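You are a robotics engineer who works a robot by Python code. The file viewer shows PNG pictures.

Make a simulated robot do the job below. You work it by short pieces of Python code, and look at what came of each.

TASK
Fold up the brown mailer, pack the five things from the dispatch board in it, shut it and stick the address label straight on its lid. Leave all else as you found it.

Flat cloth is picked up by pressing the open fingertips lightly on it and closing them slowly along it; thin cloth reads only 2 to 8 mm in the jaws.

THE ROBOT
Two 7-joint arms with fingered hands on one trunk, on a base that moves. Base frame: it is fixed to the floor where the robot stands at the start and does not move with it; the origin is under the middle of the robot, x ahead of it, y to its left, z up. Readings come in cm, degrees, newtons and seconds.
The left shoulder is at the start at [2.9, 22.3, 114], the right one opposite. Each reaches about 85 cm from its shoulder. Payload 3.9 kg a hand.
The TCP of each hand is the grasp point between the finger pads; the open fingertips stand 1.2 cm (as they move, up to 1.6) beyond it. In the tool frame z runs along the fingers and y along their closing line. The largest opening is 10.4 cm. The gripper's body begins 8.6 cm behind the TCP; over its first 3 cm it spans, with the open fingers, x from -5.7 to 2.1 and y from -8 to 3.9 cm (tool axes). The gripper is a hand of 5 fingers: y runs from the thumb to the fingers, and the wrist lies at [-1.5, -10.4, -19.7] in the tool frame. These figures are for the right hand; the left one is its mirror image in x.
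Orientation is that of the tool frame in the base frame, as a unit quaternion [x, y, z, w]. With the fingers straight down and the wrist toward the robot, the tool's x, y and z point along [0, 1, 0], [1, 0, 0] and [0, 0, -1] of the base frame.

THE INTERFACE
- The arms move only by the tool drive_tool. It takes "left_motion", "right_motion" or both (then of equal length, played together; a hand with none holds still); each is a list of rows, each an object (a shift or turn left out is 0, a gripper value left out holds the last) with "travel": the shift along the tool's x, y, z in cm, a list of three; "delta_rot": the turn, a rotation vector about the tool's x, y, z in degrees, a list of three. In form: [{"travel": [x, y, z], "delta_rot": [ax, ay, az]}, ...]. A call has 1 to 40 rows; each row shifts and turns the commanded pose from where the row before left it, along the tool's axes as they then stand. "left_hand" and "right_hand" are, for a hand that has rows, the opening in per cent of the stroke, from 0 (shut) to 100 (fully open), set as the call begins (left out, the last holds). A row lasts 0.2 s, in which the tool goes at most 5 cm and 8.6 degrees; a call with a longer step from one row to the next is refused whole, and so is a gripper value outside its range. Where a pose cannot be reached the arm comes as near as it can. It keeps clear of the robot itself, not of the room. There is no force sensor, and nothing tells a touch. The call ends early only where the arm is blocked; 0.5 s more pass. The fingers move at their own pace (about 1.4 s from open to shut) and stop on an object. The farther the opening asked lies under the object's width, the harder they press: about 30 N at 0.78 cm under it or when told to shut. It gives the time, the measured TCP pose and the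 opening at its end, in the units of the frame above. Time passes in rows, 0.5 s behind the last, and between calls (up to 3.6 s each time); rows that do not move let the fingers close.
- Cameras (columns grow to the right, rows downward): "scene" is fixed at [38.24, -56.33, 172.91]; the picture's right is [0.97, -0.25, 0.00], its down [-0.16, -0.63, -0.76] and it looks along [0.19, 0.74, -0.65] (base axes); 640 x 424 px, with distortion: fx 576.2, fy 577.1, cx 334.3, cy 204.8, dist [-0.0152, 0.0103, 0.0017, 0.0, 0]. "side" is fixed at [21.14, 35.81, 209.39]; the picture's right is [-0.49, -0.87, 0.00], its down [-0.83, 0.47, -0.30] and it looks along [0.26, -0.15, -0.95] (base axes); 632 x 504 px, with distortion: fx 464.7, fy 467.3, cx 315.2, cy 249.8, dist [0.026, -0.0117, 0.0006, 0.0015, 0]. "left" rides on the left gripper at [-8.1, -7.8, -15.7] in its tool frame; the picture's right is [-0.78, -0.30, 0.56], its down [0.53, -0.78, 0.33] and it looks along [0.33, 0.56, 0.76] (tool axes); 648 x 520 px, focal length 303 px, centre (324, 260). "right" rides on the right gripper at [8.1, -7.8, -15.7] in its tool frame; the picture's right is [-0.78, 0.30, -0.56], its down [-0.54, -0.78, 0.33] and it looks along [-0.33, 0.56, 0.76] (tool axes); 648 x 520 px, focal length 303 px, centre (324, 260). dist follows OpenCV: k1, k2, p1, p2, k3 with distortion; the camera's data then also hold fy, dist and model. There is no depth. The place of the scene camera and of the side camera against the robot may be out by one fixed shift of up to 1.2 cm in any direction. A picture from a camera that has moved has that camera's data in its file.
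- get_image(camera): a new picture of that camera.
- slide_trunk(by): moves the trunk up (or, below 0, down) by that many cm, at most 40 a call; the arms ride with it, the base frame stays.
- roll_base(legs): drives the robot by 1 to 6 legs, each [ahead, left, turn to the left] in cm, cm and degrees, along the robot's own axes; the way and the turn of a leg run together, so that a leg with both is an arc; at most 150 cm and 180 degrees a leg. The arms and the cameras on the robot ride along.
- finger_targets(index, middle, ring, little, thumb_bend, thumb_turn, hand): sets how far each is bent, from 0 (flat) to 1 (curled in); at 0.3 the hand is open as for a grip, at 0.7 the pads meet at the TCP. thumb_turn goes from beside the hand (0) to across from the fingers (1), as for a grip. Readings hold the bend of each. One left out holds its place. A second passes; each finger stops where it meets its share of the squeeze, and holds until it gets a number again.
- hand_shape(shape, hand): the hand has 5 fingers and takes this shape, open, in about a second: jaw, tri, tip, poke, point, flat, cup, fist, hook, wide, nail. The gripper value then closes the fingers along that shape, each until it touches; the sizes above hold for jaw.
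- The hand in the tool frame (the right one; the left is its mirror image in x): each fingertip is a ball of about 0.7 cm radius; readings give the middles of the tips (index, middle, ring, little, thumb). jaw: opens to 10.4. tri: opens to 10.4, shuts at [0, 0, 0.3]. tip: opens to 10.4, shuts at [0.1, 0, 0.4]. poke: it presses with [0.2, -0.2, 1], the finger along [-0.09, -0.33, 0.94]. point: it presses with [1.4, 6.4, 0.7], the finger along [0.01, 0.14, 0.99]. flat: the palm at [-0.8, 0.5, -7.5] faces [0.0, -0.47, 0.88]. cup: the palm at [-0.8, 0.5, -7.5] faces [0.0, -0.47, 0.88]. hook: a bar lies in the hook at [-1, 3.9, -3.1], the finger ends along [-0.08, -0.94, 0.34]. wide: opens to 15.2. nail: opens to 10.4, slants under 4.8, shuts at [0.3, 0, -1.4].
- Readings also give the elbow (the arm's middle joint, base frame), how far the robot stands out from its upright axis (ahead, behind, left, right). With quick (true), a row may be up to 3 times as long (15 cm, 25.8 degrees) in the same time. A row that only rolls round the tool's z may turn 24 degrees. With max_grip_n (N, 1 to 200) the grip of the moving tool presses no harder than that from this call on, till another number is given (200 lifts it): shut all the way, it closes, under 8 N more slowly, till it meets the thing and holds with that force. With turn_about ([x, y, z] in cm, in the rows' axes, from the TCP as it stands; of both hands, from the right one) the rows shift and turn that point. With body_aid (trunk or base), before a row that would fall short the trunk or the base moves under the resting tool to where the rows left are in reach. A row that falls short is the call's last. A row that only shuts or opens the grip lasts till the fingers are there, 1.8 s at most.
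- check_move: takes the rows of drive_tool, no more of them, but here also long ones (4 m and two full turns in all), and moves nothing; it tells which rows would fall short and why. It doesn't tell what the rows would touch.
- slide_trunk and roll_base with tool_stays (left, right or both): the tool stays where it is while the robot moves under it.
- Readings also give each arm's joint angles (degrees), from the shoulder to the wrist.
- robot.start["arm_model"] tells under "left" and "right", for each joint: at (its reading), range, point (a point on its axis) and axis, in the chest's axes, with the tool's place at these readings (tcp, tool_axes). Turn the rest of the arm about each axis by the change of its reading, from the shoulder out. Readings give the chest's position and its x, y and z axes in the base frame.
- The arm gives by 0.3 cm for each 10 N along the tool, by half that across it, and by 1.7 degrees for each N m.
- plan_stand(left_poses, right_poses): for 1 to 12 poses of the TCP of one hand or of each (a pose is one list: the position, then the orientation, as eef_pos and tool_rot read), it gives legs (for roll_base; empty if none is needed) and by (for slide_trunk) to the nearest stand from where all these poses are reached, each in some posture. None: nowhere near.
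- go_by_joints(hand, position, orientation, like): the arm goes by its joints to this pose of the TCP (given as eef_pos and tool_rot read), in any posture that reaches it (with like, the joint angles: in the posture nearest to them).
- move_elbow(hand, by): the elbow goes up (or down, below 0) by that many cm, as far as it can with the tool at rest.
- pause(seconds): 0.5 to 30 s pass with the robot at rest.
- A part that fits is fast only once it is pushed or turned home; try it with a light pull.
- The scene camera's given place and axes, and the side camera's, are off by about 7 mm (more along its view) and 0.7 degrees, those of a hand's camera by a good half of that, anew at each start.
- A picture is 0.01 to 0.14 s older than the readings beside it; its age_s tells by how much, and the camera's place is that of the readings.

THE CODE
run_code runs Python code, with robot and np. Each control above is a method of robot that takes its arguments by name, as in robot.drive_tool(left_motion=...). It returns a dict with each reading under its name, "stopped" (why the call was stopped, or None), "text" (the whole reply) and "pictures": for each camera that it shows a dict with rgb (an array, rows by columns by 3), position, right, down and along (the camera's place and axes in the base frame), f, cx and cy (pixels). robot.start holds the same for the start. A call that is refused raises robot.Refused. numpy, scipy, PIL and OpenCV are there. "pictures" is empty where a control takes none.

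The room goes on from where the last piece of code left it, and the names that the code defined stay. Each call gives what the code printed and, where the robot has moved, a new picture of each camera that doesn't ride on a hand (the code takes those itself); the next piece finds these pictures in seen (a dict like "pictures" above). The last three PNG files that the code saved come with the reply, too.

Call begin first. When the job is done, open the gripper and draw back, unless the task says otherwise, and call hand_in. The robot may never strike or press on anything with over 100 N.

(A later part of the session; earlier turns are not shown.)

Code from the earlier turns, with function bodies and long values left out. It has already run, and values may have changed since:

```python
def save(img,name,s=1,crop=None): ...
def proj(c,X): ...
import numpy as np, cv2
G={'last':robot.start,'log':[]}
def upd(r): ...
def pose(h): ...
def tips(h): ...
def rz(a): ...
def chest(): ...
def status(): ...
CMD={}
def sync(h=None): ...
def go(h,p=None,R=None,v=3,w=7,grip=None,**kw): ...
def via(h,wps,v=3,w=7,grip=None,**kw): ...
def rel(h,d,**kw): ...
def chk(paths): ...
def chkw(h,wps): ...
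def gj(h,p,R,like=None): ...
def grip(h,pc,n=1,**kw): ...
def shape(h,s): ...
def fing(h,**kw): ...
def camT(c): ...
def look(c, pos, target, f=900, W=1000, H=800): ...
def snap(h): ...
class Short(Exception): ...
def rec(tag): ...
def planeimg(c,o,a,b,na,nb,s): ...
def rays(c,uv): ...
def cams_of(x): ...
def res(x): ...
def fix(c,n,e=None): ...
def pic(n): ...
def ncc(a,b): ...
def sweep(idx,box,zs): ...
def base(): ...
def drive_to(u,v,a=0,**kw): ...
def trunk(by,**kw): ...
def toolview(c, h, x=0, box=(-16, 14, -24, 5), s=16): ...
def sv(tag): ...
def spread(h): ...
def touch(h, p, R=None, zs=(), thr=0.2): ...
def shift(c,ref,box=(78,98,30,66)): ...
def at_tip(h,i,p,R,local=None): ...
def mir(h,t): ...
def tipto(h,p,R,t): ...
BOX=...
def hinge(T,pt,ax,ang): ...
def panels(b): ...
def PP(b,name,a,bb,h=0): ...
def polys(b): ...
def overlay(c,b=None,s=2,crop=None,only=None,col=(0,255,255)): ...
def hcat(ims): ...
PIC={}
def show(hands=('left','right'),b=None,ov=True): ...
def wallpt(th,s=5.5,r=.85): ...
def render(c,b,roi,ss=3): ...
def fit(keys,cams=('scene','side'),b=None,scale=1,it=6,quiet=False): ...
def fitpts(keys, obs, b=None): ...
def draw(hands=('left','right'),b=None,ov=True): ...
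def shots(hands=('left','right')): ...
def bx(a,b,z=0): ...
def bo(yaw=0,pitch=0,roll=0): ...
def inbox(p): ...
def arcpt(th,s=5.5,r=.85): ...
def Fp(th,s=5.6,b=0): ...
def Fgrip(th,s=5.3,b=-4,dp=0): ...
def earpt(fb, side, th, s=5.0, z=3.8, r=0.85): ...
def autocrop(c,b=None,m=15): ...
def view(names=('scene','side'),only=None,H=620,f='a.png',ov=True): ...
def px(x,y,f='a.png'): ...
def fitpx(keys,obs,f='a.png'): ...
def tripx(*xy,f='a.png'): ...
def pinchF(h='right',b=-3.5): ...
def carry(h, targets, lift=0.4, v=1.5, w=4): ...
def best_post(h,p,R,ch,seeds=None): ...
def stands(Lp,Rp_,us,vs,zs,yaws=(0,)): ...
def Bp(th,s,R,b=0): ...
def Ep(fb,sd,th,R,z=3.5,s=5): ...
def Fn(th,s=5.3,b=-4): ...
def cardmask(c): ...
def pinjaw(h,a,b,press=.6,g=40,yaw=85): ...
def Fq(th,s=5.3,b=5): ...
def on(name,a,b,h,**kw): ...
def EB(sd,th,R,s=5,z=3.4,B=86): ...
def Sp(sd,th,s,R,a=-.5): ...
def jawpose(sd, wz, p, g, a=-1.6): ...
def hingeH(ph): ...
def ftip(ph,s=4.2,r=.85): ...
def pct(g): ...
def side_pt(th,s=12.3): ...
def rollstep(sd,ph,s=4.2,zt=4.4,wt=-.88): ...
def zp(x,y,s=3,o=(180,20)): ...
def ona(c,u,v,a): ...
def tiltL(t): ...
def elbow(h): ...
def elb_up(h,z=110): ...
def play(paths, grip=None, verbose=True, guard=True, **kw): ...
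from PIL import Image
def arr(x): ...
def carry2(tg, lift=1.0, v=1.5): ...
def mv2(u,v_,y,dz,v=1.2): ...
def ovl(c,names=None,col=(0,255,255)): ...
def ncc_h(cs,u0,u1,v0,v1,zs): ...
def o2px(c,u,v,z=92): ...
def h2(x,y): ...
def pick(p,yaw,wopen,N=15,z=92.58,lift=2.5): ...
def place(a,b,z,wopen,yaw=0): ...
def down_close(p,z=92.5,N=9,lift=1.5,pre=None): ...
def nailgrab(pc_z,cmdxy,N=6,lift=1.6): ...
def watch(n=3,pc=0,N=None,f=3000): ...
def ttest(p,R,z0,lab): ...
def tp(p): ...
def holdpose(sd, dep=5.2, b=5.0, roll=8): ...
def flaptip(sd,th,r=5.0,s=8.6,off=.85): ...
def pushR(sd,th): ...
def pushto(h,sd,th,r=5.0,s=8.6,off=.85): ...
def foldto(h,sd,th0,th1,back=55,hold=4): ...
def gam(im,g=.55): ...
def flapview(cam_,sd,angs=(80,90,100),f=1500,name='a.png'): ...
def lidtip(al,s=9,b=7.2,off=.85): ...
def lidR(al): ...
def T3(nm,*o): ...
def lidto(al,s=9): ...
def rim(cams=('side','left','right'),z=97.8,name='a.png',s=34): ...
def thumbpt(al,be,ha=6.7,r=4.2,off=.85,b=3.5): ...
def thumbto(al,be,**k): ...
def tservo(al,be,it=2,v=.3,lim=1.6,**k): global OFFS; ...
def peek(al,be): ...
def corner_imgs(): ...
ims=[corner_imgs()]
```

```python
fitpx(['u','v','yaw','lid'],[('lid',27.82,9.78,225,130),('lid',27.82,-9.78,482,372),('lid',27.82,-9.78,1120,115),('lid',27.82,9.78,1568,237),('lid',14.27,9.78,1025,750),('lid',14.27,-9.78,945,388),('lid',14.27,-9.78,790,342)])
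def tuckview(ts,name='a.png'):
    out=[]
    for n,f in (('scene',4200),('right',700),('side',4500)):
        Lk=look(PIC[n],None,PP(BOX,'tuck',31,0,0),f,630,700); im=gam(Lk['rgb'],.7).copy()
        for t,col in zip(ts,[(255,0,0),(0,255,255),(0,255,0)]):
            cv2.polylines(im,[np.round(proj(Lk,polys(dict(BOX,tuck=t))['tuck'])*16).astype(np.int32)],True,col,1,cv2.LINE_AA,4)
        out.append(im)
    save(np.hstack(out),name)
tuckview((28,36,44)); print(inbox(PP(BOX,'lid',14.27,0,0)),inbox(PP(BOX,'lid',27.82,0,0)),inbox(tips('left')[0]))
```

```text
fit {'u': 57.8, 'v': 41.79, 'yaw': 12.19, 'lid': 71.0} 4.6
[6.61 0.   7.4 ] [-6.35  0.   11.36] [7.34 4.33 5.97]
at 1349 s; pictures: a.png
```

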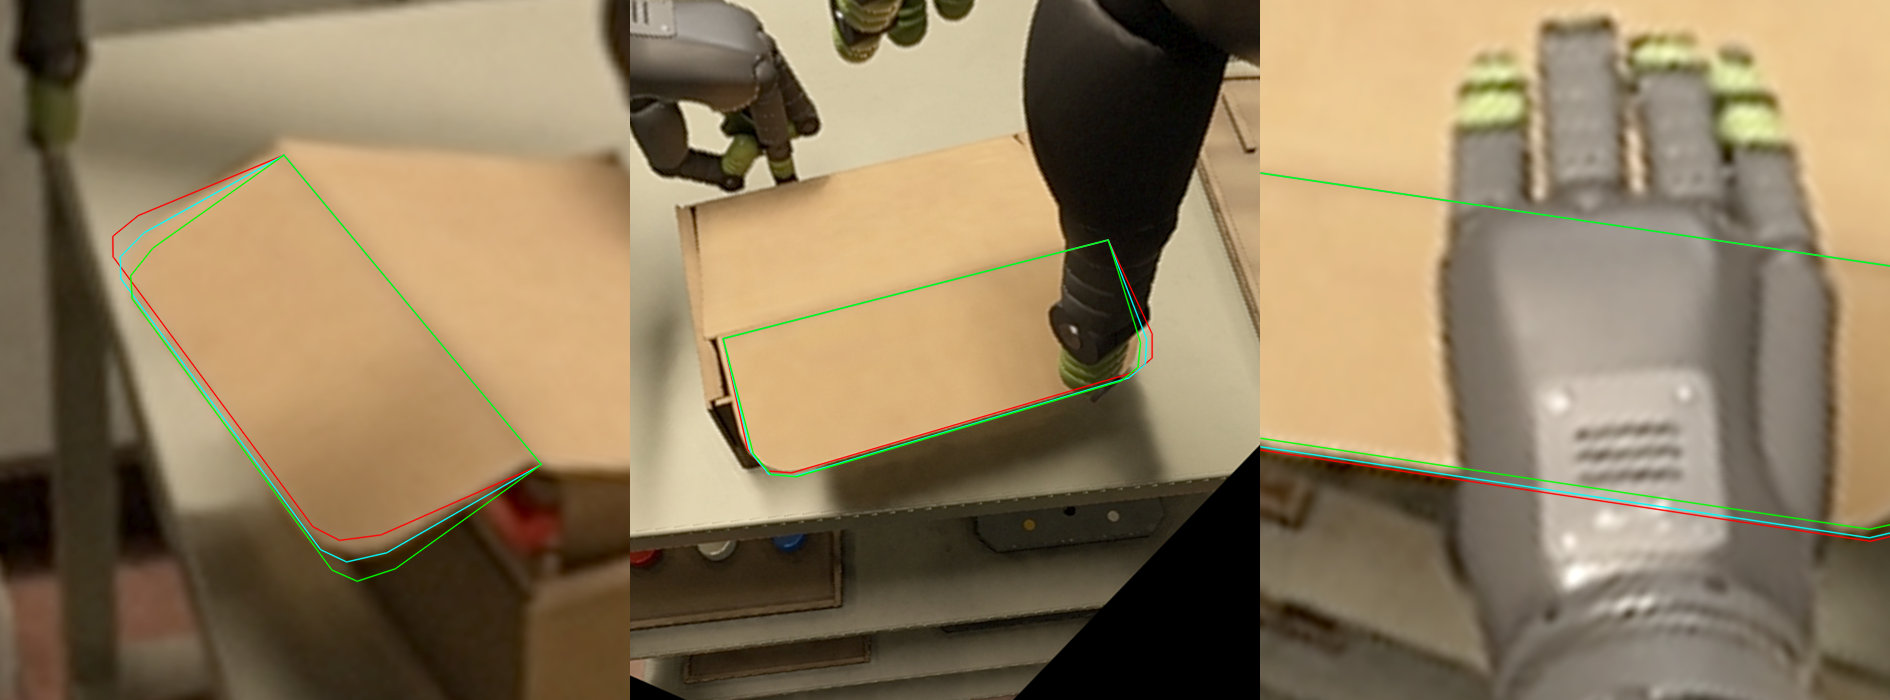

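```python
import inspect
print(status())
print(BOX)
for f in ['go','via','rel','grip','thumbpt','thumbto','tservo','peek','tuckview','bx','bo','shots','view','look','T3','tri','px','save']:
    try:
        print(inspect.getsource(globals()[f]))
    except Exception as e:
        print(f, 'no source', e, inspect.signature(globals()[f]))
```

```text
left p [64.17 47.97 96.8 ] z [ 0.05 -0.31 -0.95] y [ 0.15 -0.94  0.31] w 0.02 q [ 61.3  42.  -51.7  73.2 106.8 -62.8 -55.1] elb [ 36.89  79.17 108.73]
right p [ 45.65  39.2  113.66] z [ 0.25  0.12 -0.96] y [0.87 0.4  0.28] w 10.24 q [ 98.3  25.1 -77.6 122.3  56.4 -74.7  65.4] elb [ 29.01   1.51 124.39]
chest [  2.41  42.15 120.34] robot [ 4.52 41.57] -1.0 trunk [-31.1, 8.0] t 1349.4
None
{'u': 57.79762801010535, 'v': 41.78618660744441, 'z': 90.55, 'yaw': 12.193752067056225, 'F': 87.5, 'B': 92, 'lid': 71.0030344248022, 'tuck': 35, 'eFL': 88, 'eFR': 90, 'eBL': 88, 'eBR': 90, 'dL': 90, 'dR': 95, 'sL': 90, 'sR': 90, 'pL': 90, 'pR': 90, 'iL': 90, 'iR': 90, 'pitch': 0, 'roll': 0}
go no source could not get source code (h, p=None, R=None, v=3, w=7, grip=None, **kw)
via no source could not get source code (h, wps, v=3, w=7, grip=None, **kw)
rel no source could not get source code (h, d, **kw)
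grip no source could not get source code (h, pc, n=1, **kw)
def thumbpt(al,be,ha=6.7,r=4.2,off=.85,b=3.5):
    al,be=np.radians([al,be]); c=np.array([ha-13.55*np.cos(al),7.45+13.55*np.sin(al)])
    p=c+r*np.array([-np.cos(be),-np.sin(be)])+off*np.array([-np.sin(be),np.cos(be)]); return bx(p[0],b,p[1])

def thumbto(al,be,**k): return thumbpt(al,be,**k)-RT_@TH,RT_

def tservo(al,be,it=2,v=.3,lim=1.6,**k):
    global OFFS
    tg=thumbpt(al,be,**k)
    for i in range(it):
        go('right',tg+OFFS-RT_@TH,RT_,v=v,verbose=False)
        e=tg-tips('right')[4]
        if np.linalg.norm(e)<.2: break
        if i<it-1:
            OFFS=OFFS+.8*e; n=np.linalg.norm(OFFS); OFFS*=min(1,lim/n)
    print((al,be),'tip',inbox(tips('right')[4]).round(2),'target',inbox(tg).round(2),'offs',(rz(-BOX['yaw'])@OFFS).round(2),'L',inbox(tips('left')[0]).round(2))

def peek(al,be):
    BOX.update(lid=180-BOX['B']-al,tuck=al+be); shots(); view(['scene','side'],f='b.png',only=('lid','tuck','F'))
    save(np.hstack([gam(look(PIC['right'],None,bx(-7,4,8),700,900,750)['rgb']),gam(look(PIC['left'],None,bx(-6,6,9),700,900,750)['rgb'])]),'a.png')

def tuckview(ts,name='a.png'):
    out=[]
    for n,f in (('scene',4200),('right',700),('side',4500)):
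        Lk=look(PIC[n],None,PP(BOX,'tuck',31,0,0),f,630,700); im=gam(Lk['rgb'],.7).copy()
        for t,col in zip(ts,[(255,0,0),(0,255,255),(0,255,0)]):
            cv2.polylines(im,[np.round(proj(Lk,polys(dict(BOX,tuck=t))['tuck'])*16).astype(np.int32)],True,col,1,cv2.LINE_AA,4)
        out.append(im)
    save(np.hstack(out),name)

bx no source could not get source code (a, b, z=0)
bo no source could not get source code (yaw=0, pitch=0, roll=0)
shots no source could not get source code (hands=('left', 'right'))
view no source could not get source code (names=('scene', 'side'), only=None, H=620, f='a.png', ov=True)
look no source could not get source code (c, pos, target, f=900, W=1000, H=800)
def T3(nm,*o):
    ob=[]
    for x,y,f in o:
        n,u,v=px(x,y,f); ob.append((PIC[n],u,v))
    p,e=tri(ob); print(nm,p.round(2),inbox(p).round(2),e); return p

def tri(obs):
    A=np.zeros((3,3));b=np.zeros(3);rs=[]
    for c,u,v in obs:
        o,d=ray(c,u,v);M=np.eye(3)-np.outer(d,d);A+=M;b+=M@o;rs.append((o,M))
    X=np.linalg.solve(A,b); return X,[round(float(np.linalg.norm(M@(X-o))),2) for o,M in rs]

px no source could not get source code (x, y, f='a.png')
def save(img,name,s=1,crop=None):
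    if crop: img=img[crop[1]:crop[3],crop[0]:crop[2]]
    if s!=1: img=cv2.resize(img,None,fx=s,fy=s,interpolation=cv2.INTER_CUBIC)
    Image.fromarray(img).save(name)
at 1349 s; pictures: none, as the robot has not moved
```

```python
peek(17,17)
tuckview((25,35,45),'c.png')
print(inbox(tips('right')).round(2) if False else [inbox(t).round(2) for t in tips('right')])
print([inbox(t).round(2) for t in tips('left')])
```

```text
[array([-6.99,  1.87, 24.43]), array([-6.53,  0.27, 24.37]), array([-6.34, -1.4 , 24.74]), array([-6.59, -3.15, 26.49]), array([-17.94,  -1.18,  21.33])]
[array([7.34, 4.33, 5.97]), array([ 8.58,  6.39, 10.58]), array([10.19,  6.99, 11.28]), array([11.45,  7.32, 11.89]), array([ 7.06,  6.22, 10.09])]
at 1349 s; pictures: b.png, a.png, c.png
```

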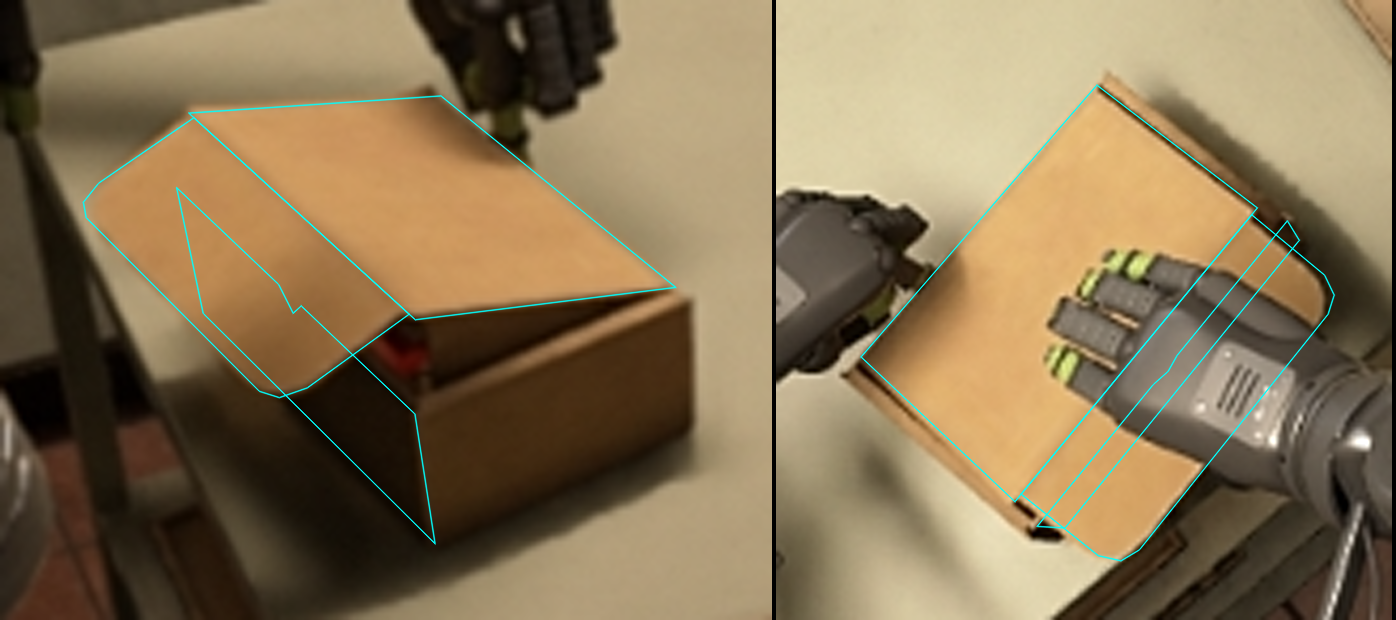

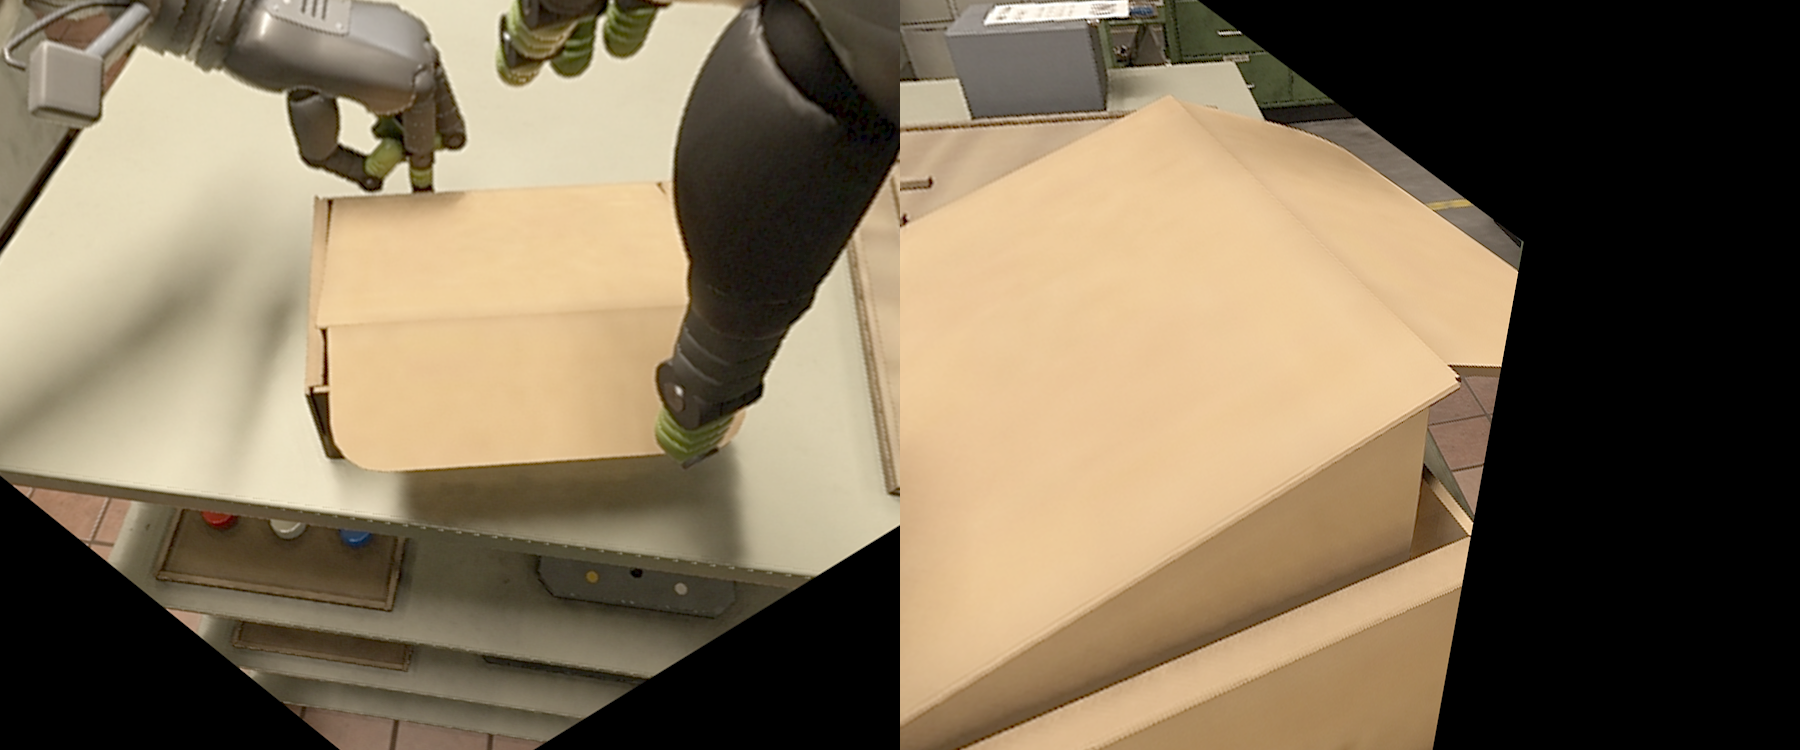

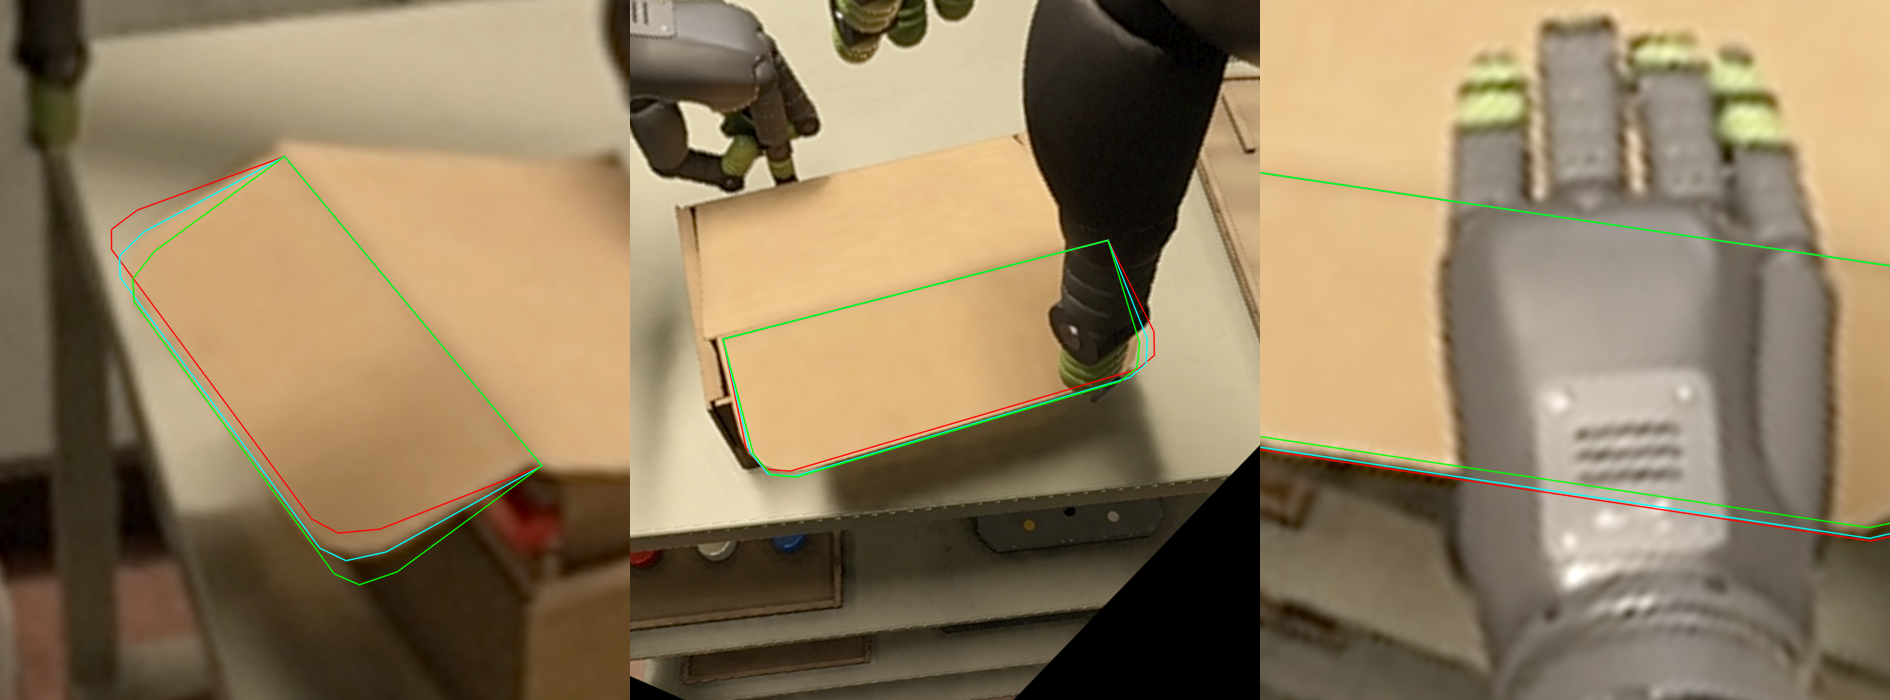

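```python
TH=np.array([0.02,-5.93,0.14])
def tp(a,z,pit,b=3.,yaw=8):
    R=bo(yaw,pit); return bx(a,b,z)-R@TH,R
path=[tp(-15.2,15,19),tp(-14.7,8.7,19),tp(-10,8.9,20),tp(-6,9.3,26)]
print(chkw('right',path)['text'][:600])
for p,R in path:
    print(best_post('right',p,R,chest()))
```

```text
every row is in reach
right fingertips at the last pose, as now bent (base frame): [[51.3, 57.8, 105.2], [52.2, 56.4, 105.1], [52.9, 54.9, 105.4], [52.8, 53.0, 107.0], [42.4, 51.9, 100.1]]
every row is in reach
right fingertips at the last pose, as now bent (base frame): [[51.3, 57.8, 105.2], [52.2, 56.4, 105.1], [52.9, 54.9, 105.4], [52.8, 53.0, 107.0], [42.4, 51.9, 100.1]]
(array([ 92.43,  15.89, -86.02, 119.39,  39.03, -76.92,  76.99]), 0.00021466467066290115)
(array([ 77.98,  15.59, -84.83, 118.1 ,  26.6 , -77.48,  72.15]), 0.0002852070166531356)
(array([ 61.15,   8.45, -66.37, 108.49,  19.64, -78.95,  50.29]), 0.0010860755972102653)
(array([ 76.54,  11.59, -82.54, 103.11,  20.87, -65.8 ,  67.2 ]), 0.0002456873623216018)
at 1349 s; pictures: scene, side
```

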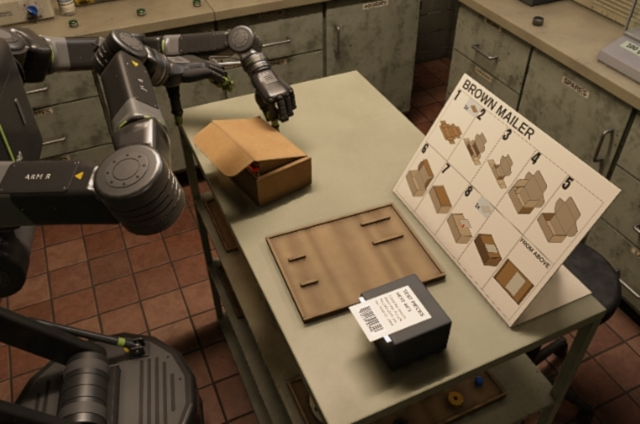

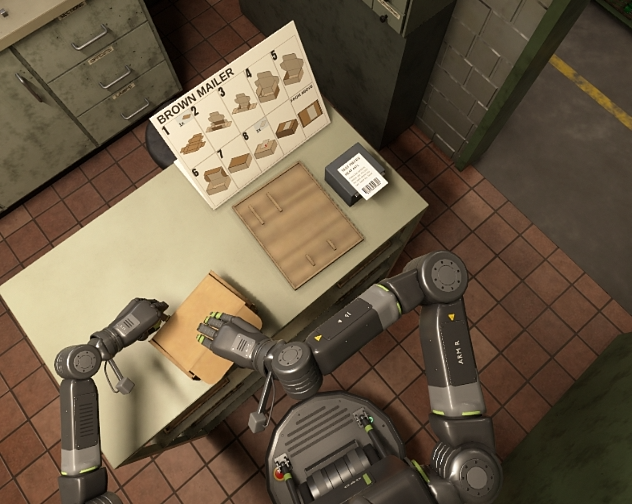

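```python
via('right',[tp(-15.4,15,19),tp(-14.7,8.7,19)],v=2)
print([inbox(t).round(2) for t in tips('right')], elbow('right'))
def side3(f='a.png',tgt=(-9,3,10)):
    shots()
    save(np.hstack([gam(look(PIC['scene'],None,bx(*tgt),3000,640,700)['rgb']),gam(look(PIC['left'],None,bx(-6,6,10),500,640,700)['rgb']),gam(look(PIC['right'],None,bx(-9,4,8),600,640,700)['rgb'])]),f)
side3()
```

```text
right at [ 47.77  43.28 101.52] err [-0.26 -0.23  0.21] rot 0.3 w 10.24 marg 25
[array([-4.  ,  4.97, 12.54]), array([-3.66,  3.34, 12.5 ]), array([-3.63,  1.66, 12.87]), array([-4.1 , -0.07, 14.59]), array([-15.01,   2.82,   8.93])] [ 31.34   5.77 117.15]
at 1351 s; pictures: scene, side, a.png
```

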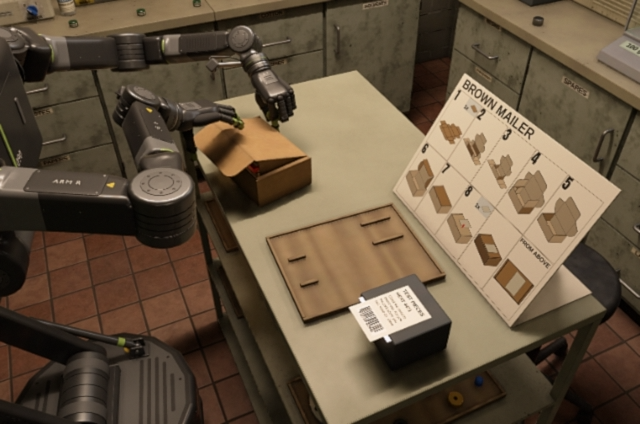

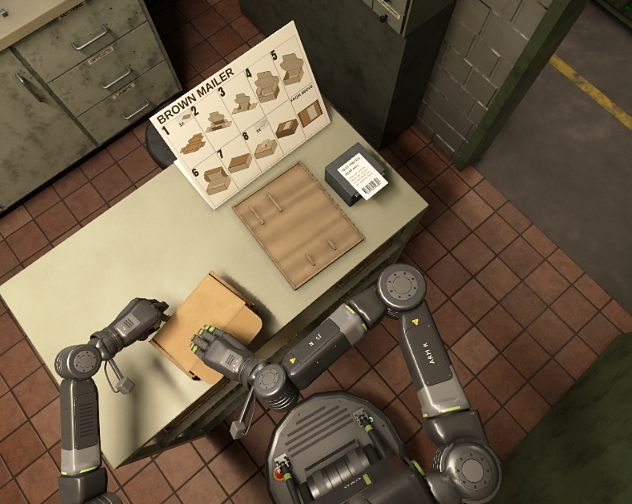

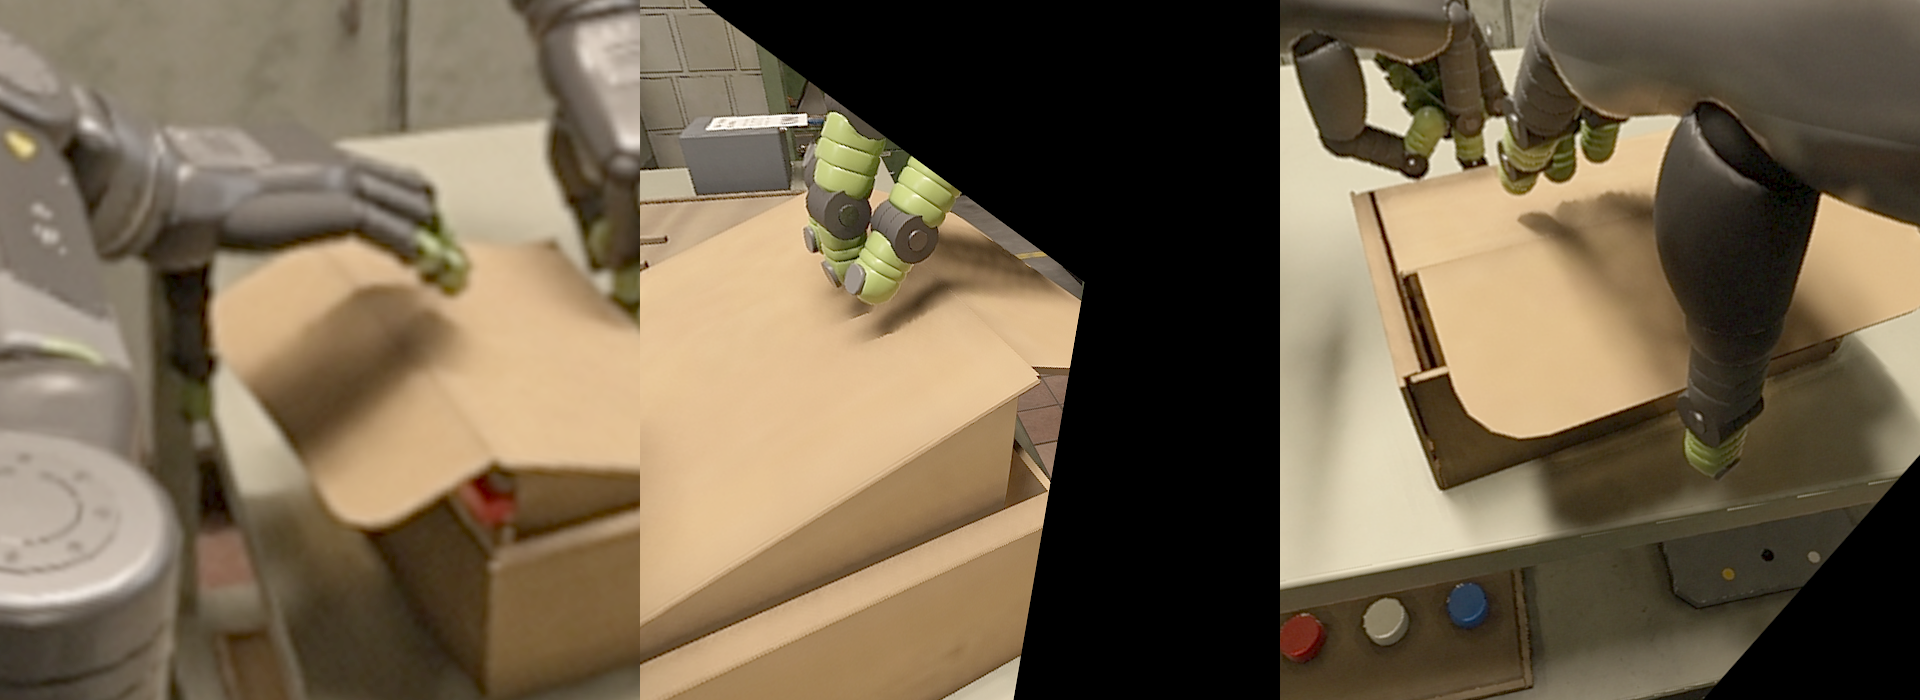

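```python
via('right',[tp(-13.3,8.6,19),tp(-11.7,8.7,19.5)],v=.4)
print([inbox(t).round(2) for t in tips('right')], inbox(tips('left')[0]).round(2))
side3()
```

```text
right at [ 50.64  43.87 101.5 ] err [-0.29 -0.27  0.14] rot 0.2 w 9.65 marg 32
[array([-1.07,  4.93, 12.58]), array([-0.74,  3.3 , 12.53]), array([-0.71,  1.61, 12.9 ]), array([-1.2 , -0.12, 14.6 ]), array([-12.28,   2.79,   8.84])] [7.29 4.36 5.98]
at 1354 s; pictures: scene, side, a.png
```

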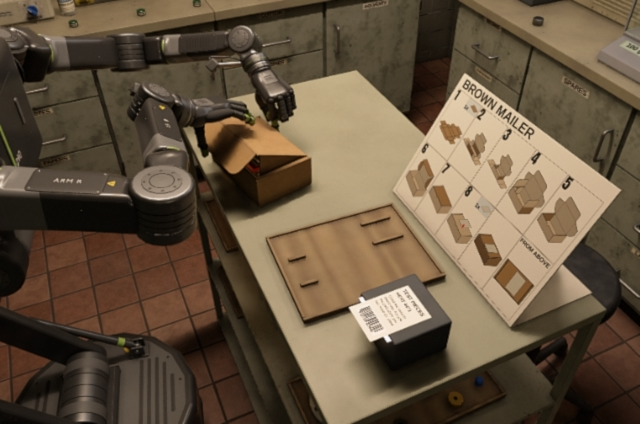

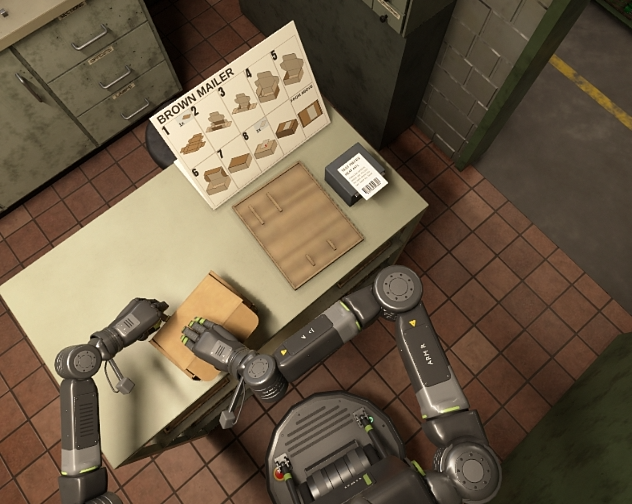

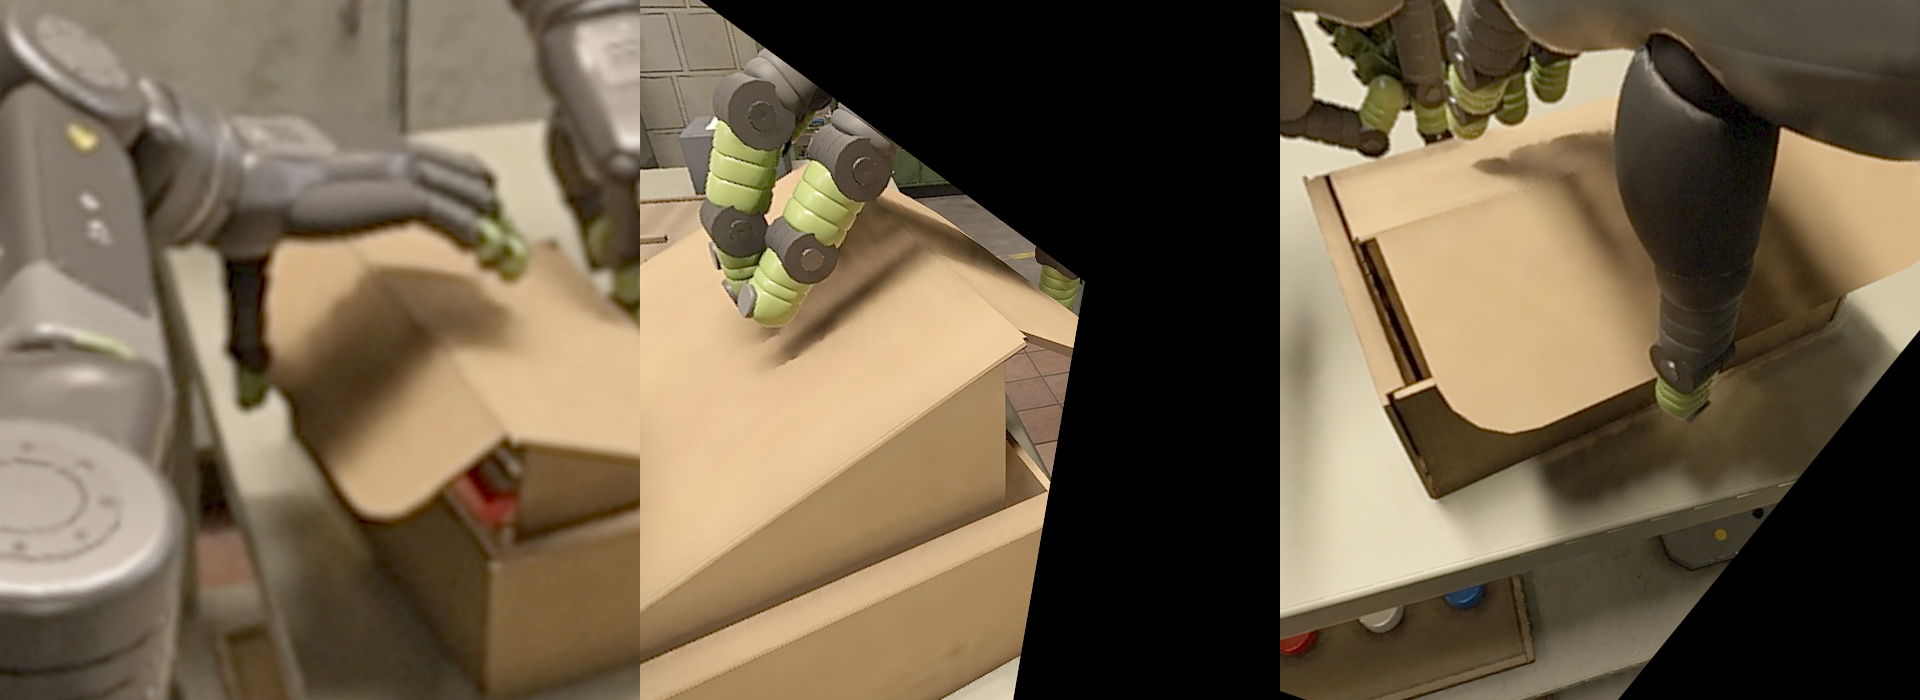

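```python
via('right',[tp(-10.2,8.75,20.5),tp(-8.7,8.85,22)],v=.4)
print([inbox(t).round(2) for t in tips('right')], inbox(tips('left')[0]).round(2))
side3()
```

```text
right at [ 53.61  44.41 101.89] err [-0.16 -0.34  0.14] rot 0.4 w 9.44 marg 36
[array([ 1.87,  4.8 , 13.19]), array([ 2.21,  3.17, 13.15]), array([ 2.22,  1.49, 13.51]), array([ 1.66, -0.25, 15.18]), array([-8.75,  2.74,  9.04])] [7.35 4.42 6.03]
at 1359 s; pictures: scene, side, a.png
```

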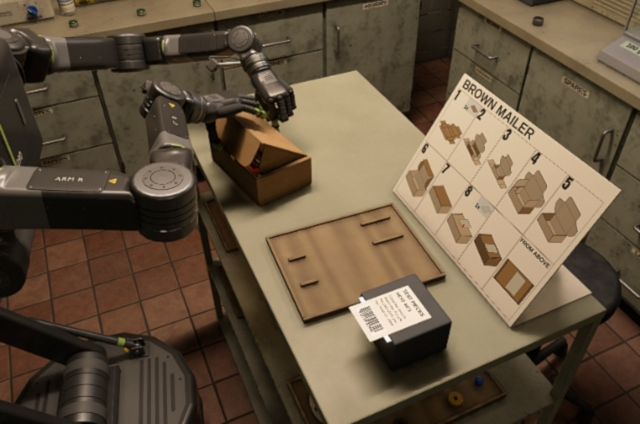

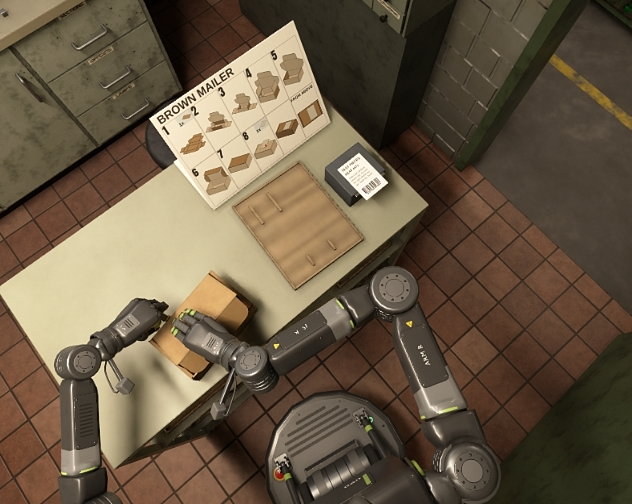

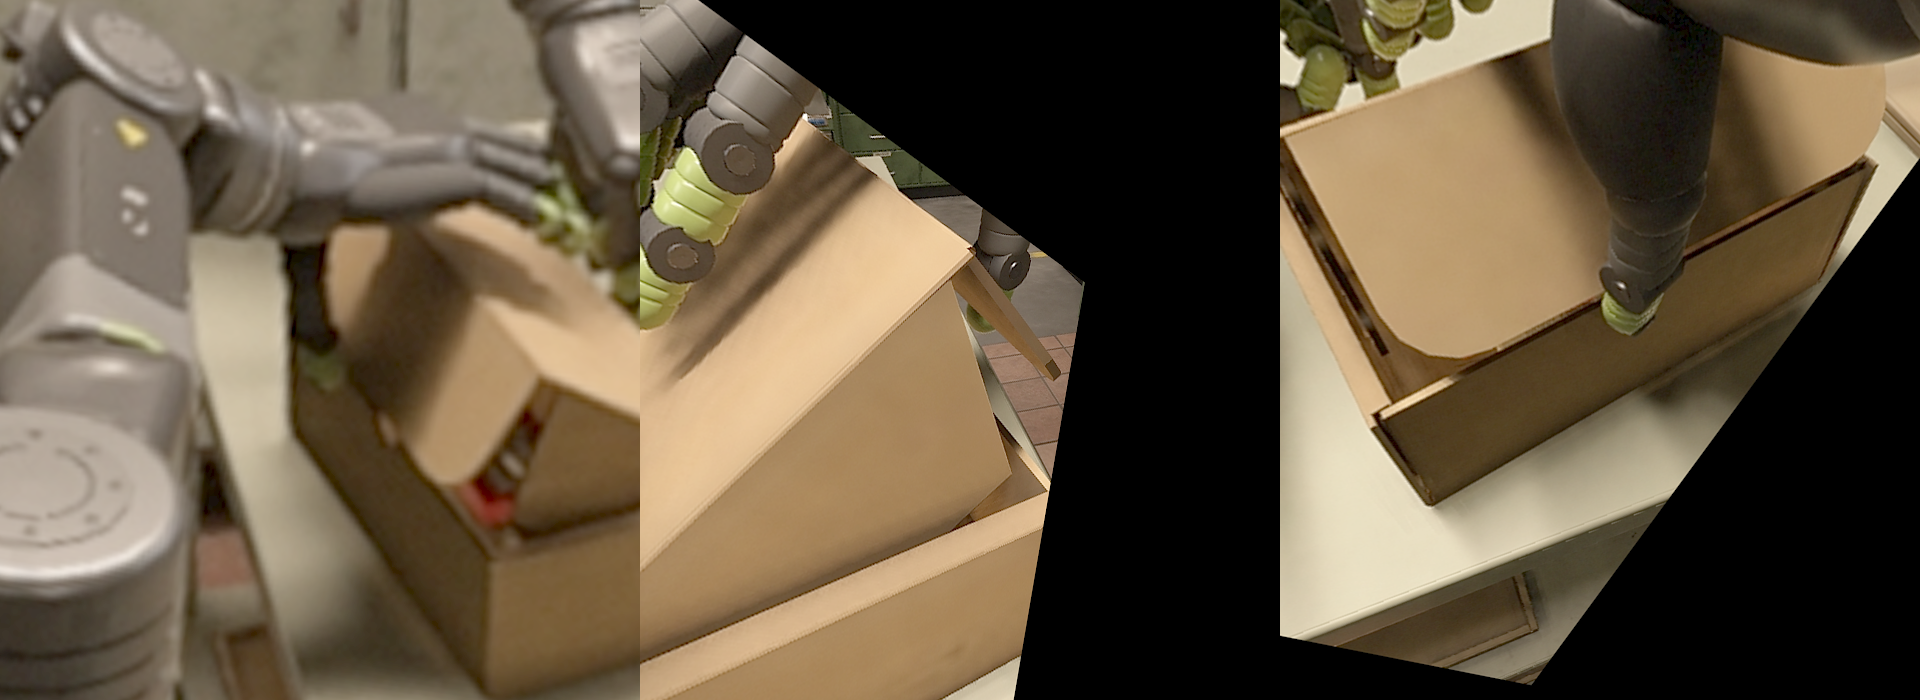

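```python
def lt(cands,name='a.png',cams=(('scene',3600),('left',420),('right',600))):
    out=[]
    for n,f in cams:
        Lk=look(PIC[n],None,bx(-6,3 if n!='scene' else -2,10),f,640,700); im=gam(Lk['rgb'],.7).copy()
        for (al,t),col in zip(cands,[(255,0,0),(0,255,255),(0,255,0)]):
            pl=polys(dict(BOX,lid=180-BOX['B']-al,tuck=t))
            for k in ('tuck','lid','F'):
                cv2.polylines(im,[np.round(proj(Lk,pl[k])*16).astype(np.int32)],True,col,1,cv2.LINE_AA,4)
        out.append(im)
    save(np.hstack(out),name)
def edge(al,t):
    a,b=np.radians([al,t-al]); c=np.array([6.6-13.55*np.cos(a),7.45+13.55*np.sin(a)]); return c.round(2),(c+6.7*np.array([-np.cos(b),-np.sin(b)])).round(2)
lt([(36,95)])
print(edge(36,95))
pl=polys(dict(BOX,lid=180-BOX['B']-0,tuck=90))
for k in ('dL','dR','tuck','F'): print(k,np.array([inbox(p) for p in pl[k]]).round(2).tolist())
```

```text
(array([-4.36, 15.41]), array([-7.81,  9.67]))
dL [[6.41, 9.78, 7.4], [6.01, 9.78, 5.88], [4.21, 9.78, 3.58], [0.81, 9.78, 1.05], [-3.99, 9.78, 1.05], [-6.29, 9.78, 7.4]]
dR [[6.41, -9.78, 7.4], [6.01, -9.65, 5.88], [4.21, -9.45, 3.59], [0.81, -9.23, 1.07], [-3.99, -9.23, 1.07], [-6.29, -9.78, 7.4]]
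tuck [[-6.94, -9.3, 7.4], [-6.94, -9.3, 2.2], [-6.94, -8.8, 1.1], [-6.94, -7.8, 0.7], [-6.94, 7.8, 0.7], [-6.94, 8.8, 1.1], [-6.94, 9.3, 2.2], [-6.94, 9.3, 7.4]]
F [[-6.87, -10.5, 0.0], [-7.19, -10.5, 7.29], [-7.19, -1.0, 7.29], [-7.14, 0.0, 6.29], [-7.19, 1.0, 7.29], [-7.19, 10.5, 7.29], [-6.87, 10.5, 0.0]]
at 1359 s; pictures: a.png
```

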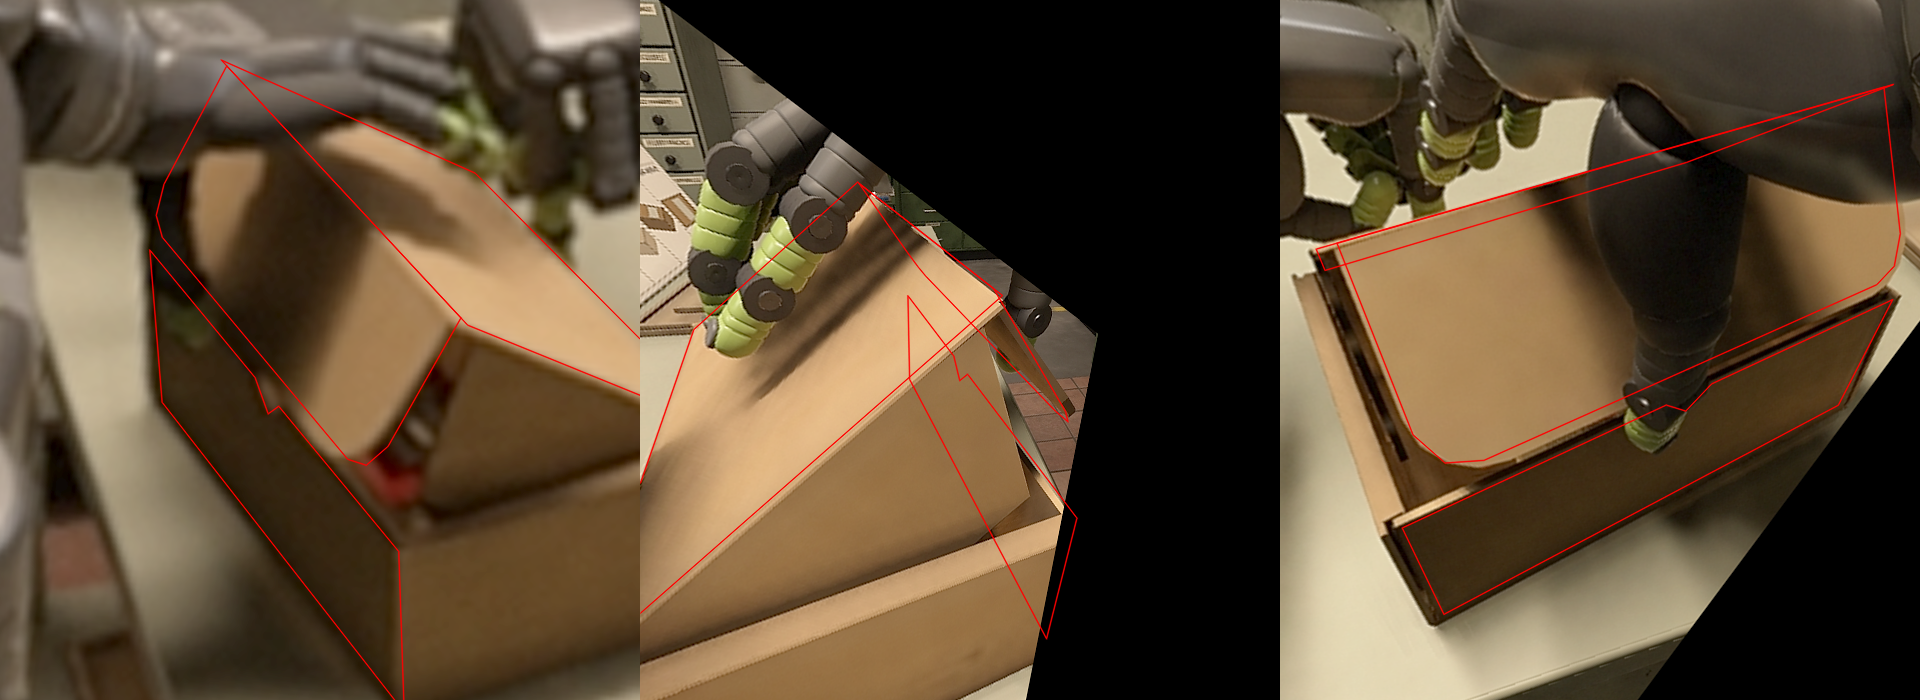

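```python
via('right',[tp(-7.4,8.85,23),tp(-6.2,8.85,24)],v=.4)
print([inbox(t).round(2) for t in tips('right')], inbox(tips('left')[0]).round(2))
shots(); lt([(40,117)]); print(edge(40,117))
```

```text
right at [ 55.97  44.84 102.  ] err [-0.17 -0.4   0.06] rot 0.4 w 9.46 marg 35
[array([ 4.2 ,  4.69, 13.52]), array([ 4.53,  3.06, 13.48]), array([ 4.52,  1.37, 13.83]), array([ 3.89, -0.37, 15.47]), array([-6.3 ,  2.67,  8.9 ])] [7.26 4.35 5.99]
(array([-3.78, 16.16]), array([-5.29,  9.63]))
at 1363 s; pictures: scene, side, a.png
```

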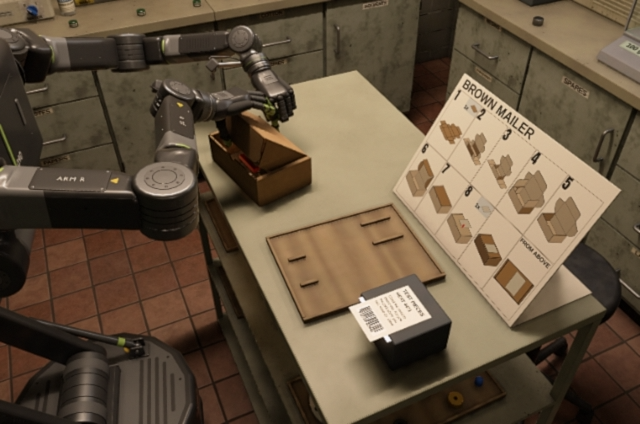

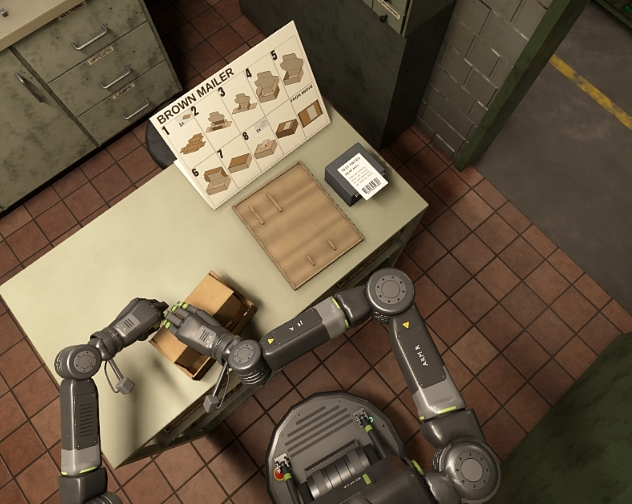

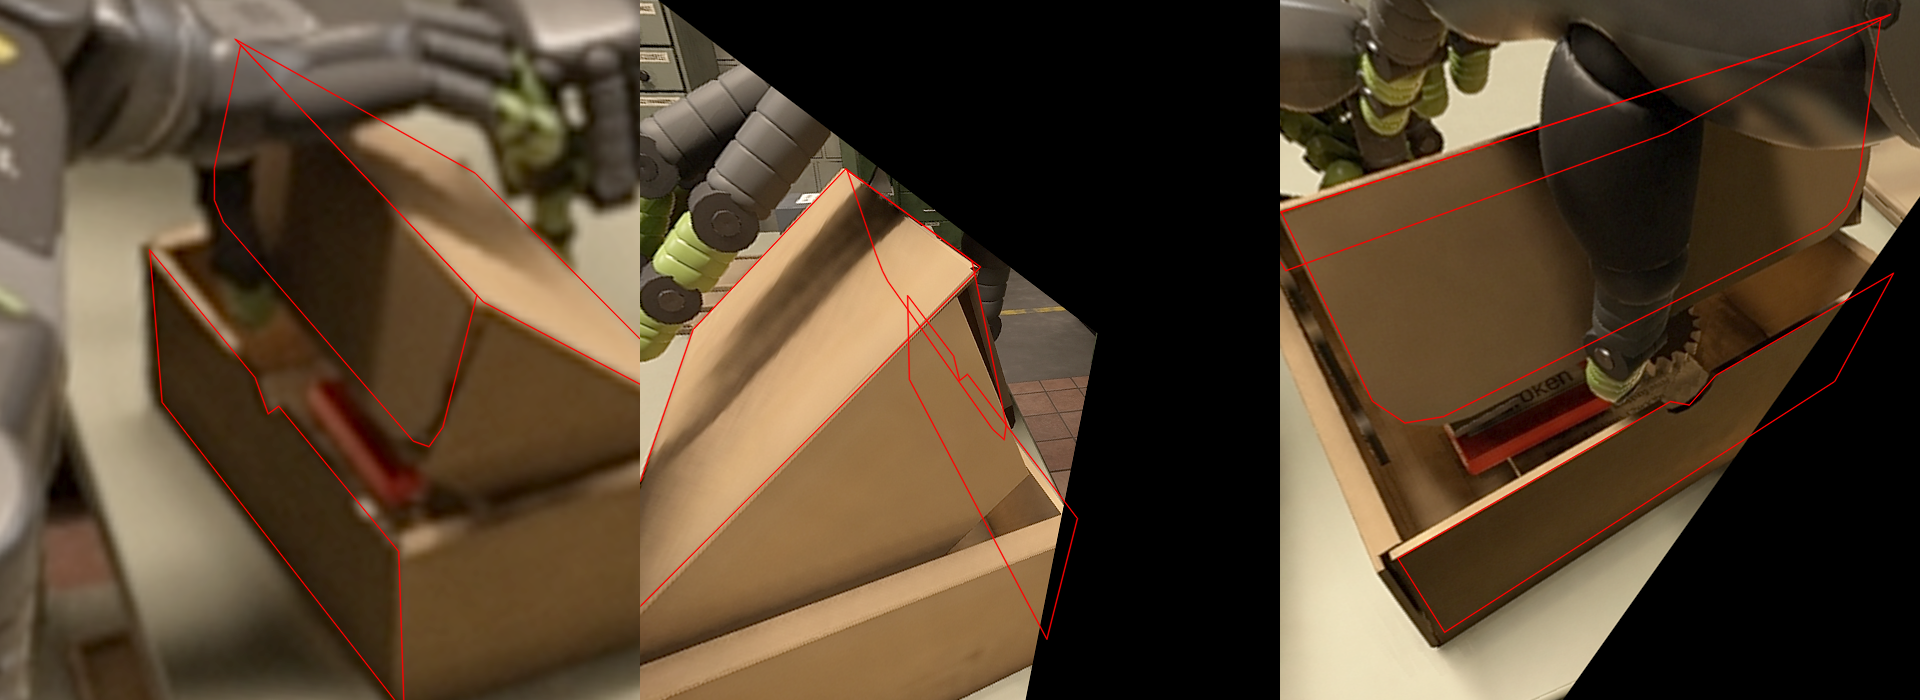

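```python
r=robot.pause(seconds=8); upd(r)
print(r['text'][:2500])
p,R=pose('right')
print((R.T@(tips('right')-p).T).T.round(2))
```

```text
clock: 1372.9
left_eef_pos: [54.23, 58.93, 96.79]
left_tool_rot: [0.973, 0.168, 0.026, 0.154]
left_width: 0.02
left_shape: poke
left_bend: [0.7, 0.93, 0.95, 0.96, 1.0, 1.0]
left_fingertips: [[-0.21, 0.24, 0.33], [0.95, -0.31, -4.66], [2.52, -0.74, -5.54], [3.76, -0.93, -6.24], [-0.56, -0.23, -4.11]]
left_joint angles: [61.3, 42.0, -51.8, 73.4, 106.7, -62.8, -55.0]
left_elbow: [21.7, 84.32, 108.55]
right_eef_pos: [46.79, 54.36, 102.05]
right_tool_rot: [0.485, 0.85, 0.18, 0.102]
right_width: 9.37
right_shape: jaw
right_bend: [0.3, 0.3, 0.3, 0.3, 0.38, 0.97]
right_fingertips: [[0.6, 5.84, 0.32], [-1.06, 5.92, 0.4], [-2.73, 5.85, -0.01], [-4.38, 5.73, -1.86], [0.07, -5.81, 0.09]]
right_joint angles: [84.5, 12.4, -90.3, 103.2, 25.8, -63.3, 74.1]
right_elbow: [30.15, 14.08, 116.07]
trunk travel left (down, up): [-31.8, 7.4]
robot x, y, heading: [-3.2, 41.69, -1.0]
stands out: [62.9, 35.6, 50.9, 32.3]
chest position: [-5.53, 42.05, 120.21]
chest axes: [[0.9996, -0.0161, -0.0233], [0.0161, 0.9999, -0.0014], [0.0234, 0.001, 0.9997]]
[[ 0.6   5.84  0.32]
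 [-1.06  5.92  0.4 ]
 [-2.73  5.85 -0.01]
 [-4.38  5.73 -1.86]
 [ 0.07 -5.81  0.09]]
at 1373 s; pictures: scene, side
```

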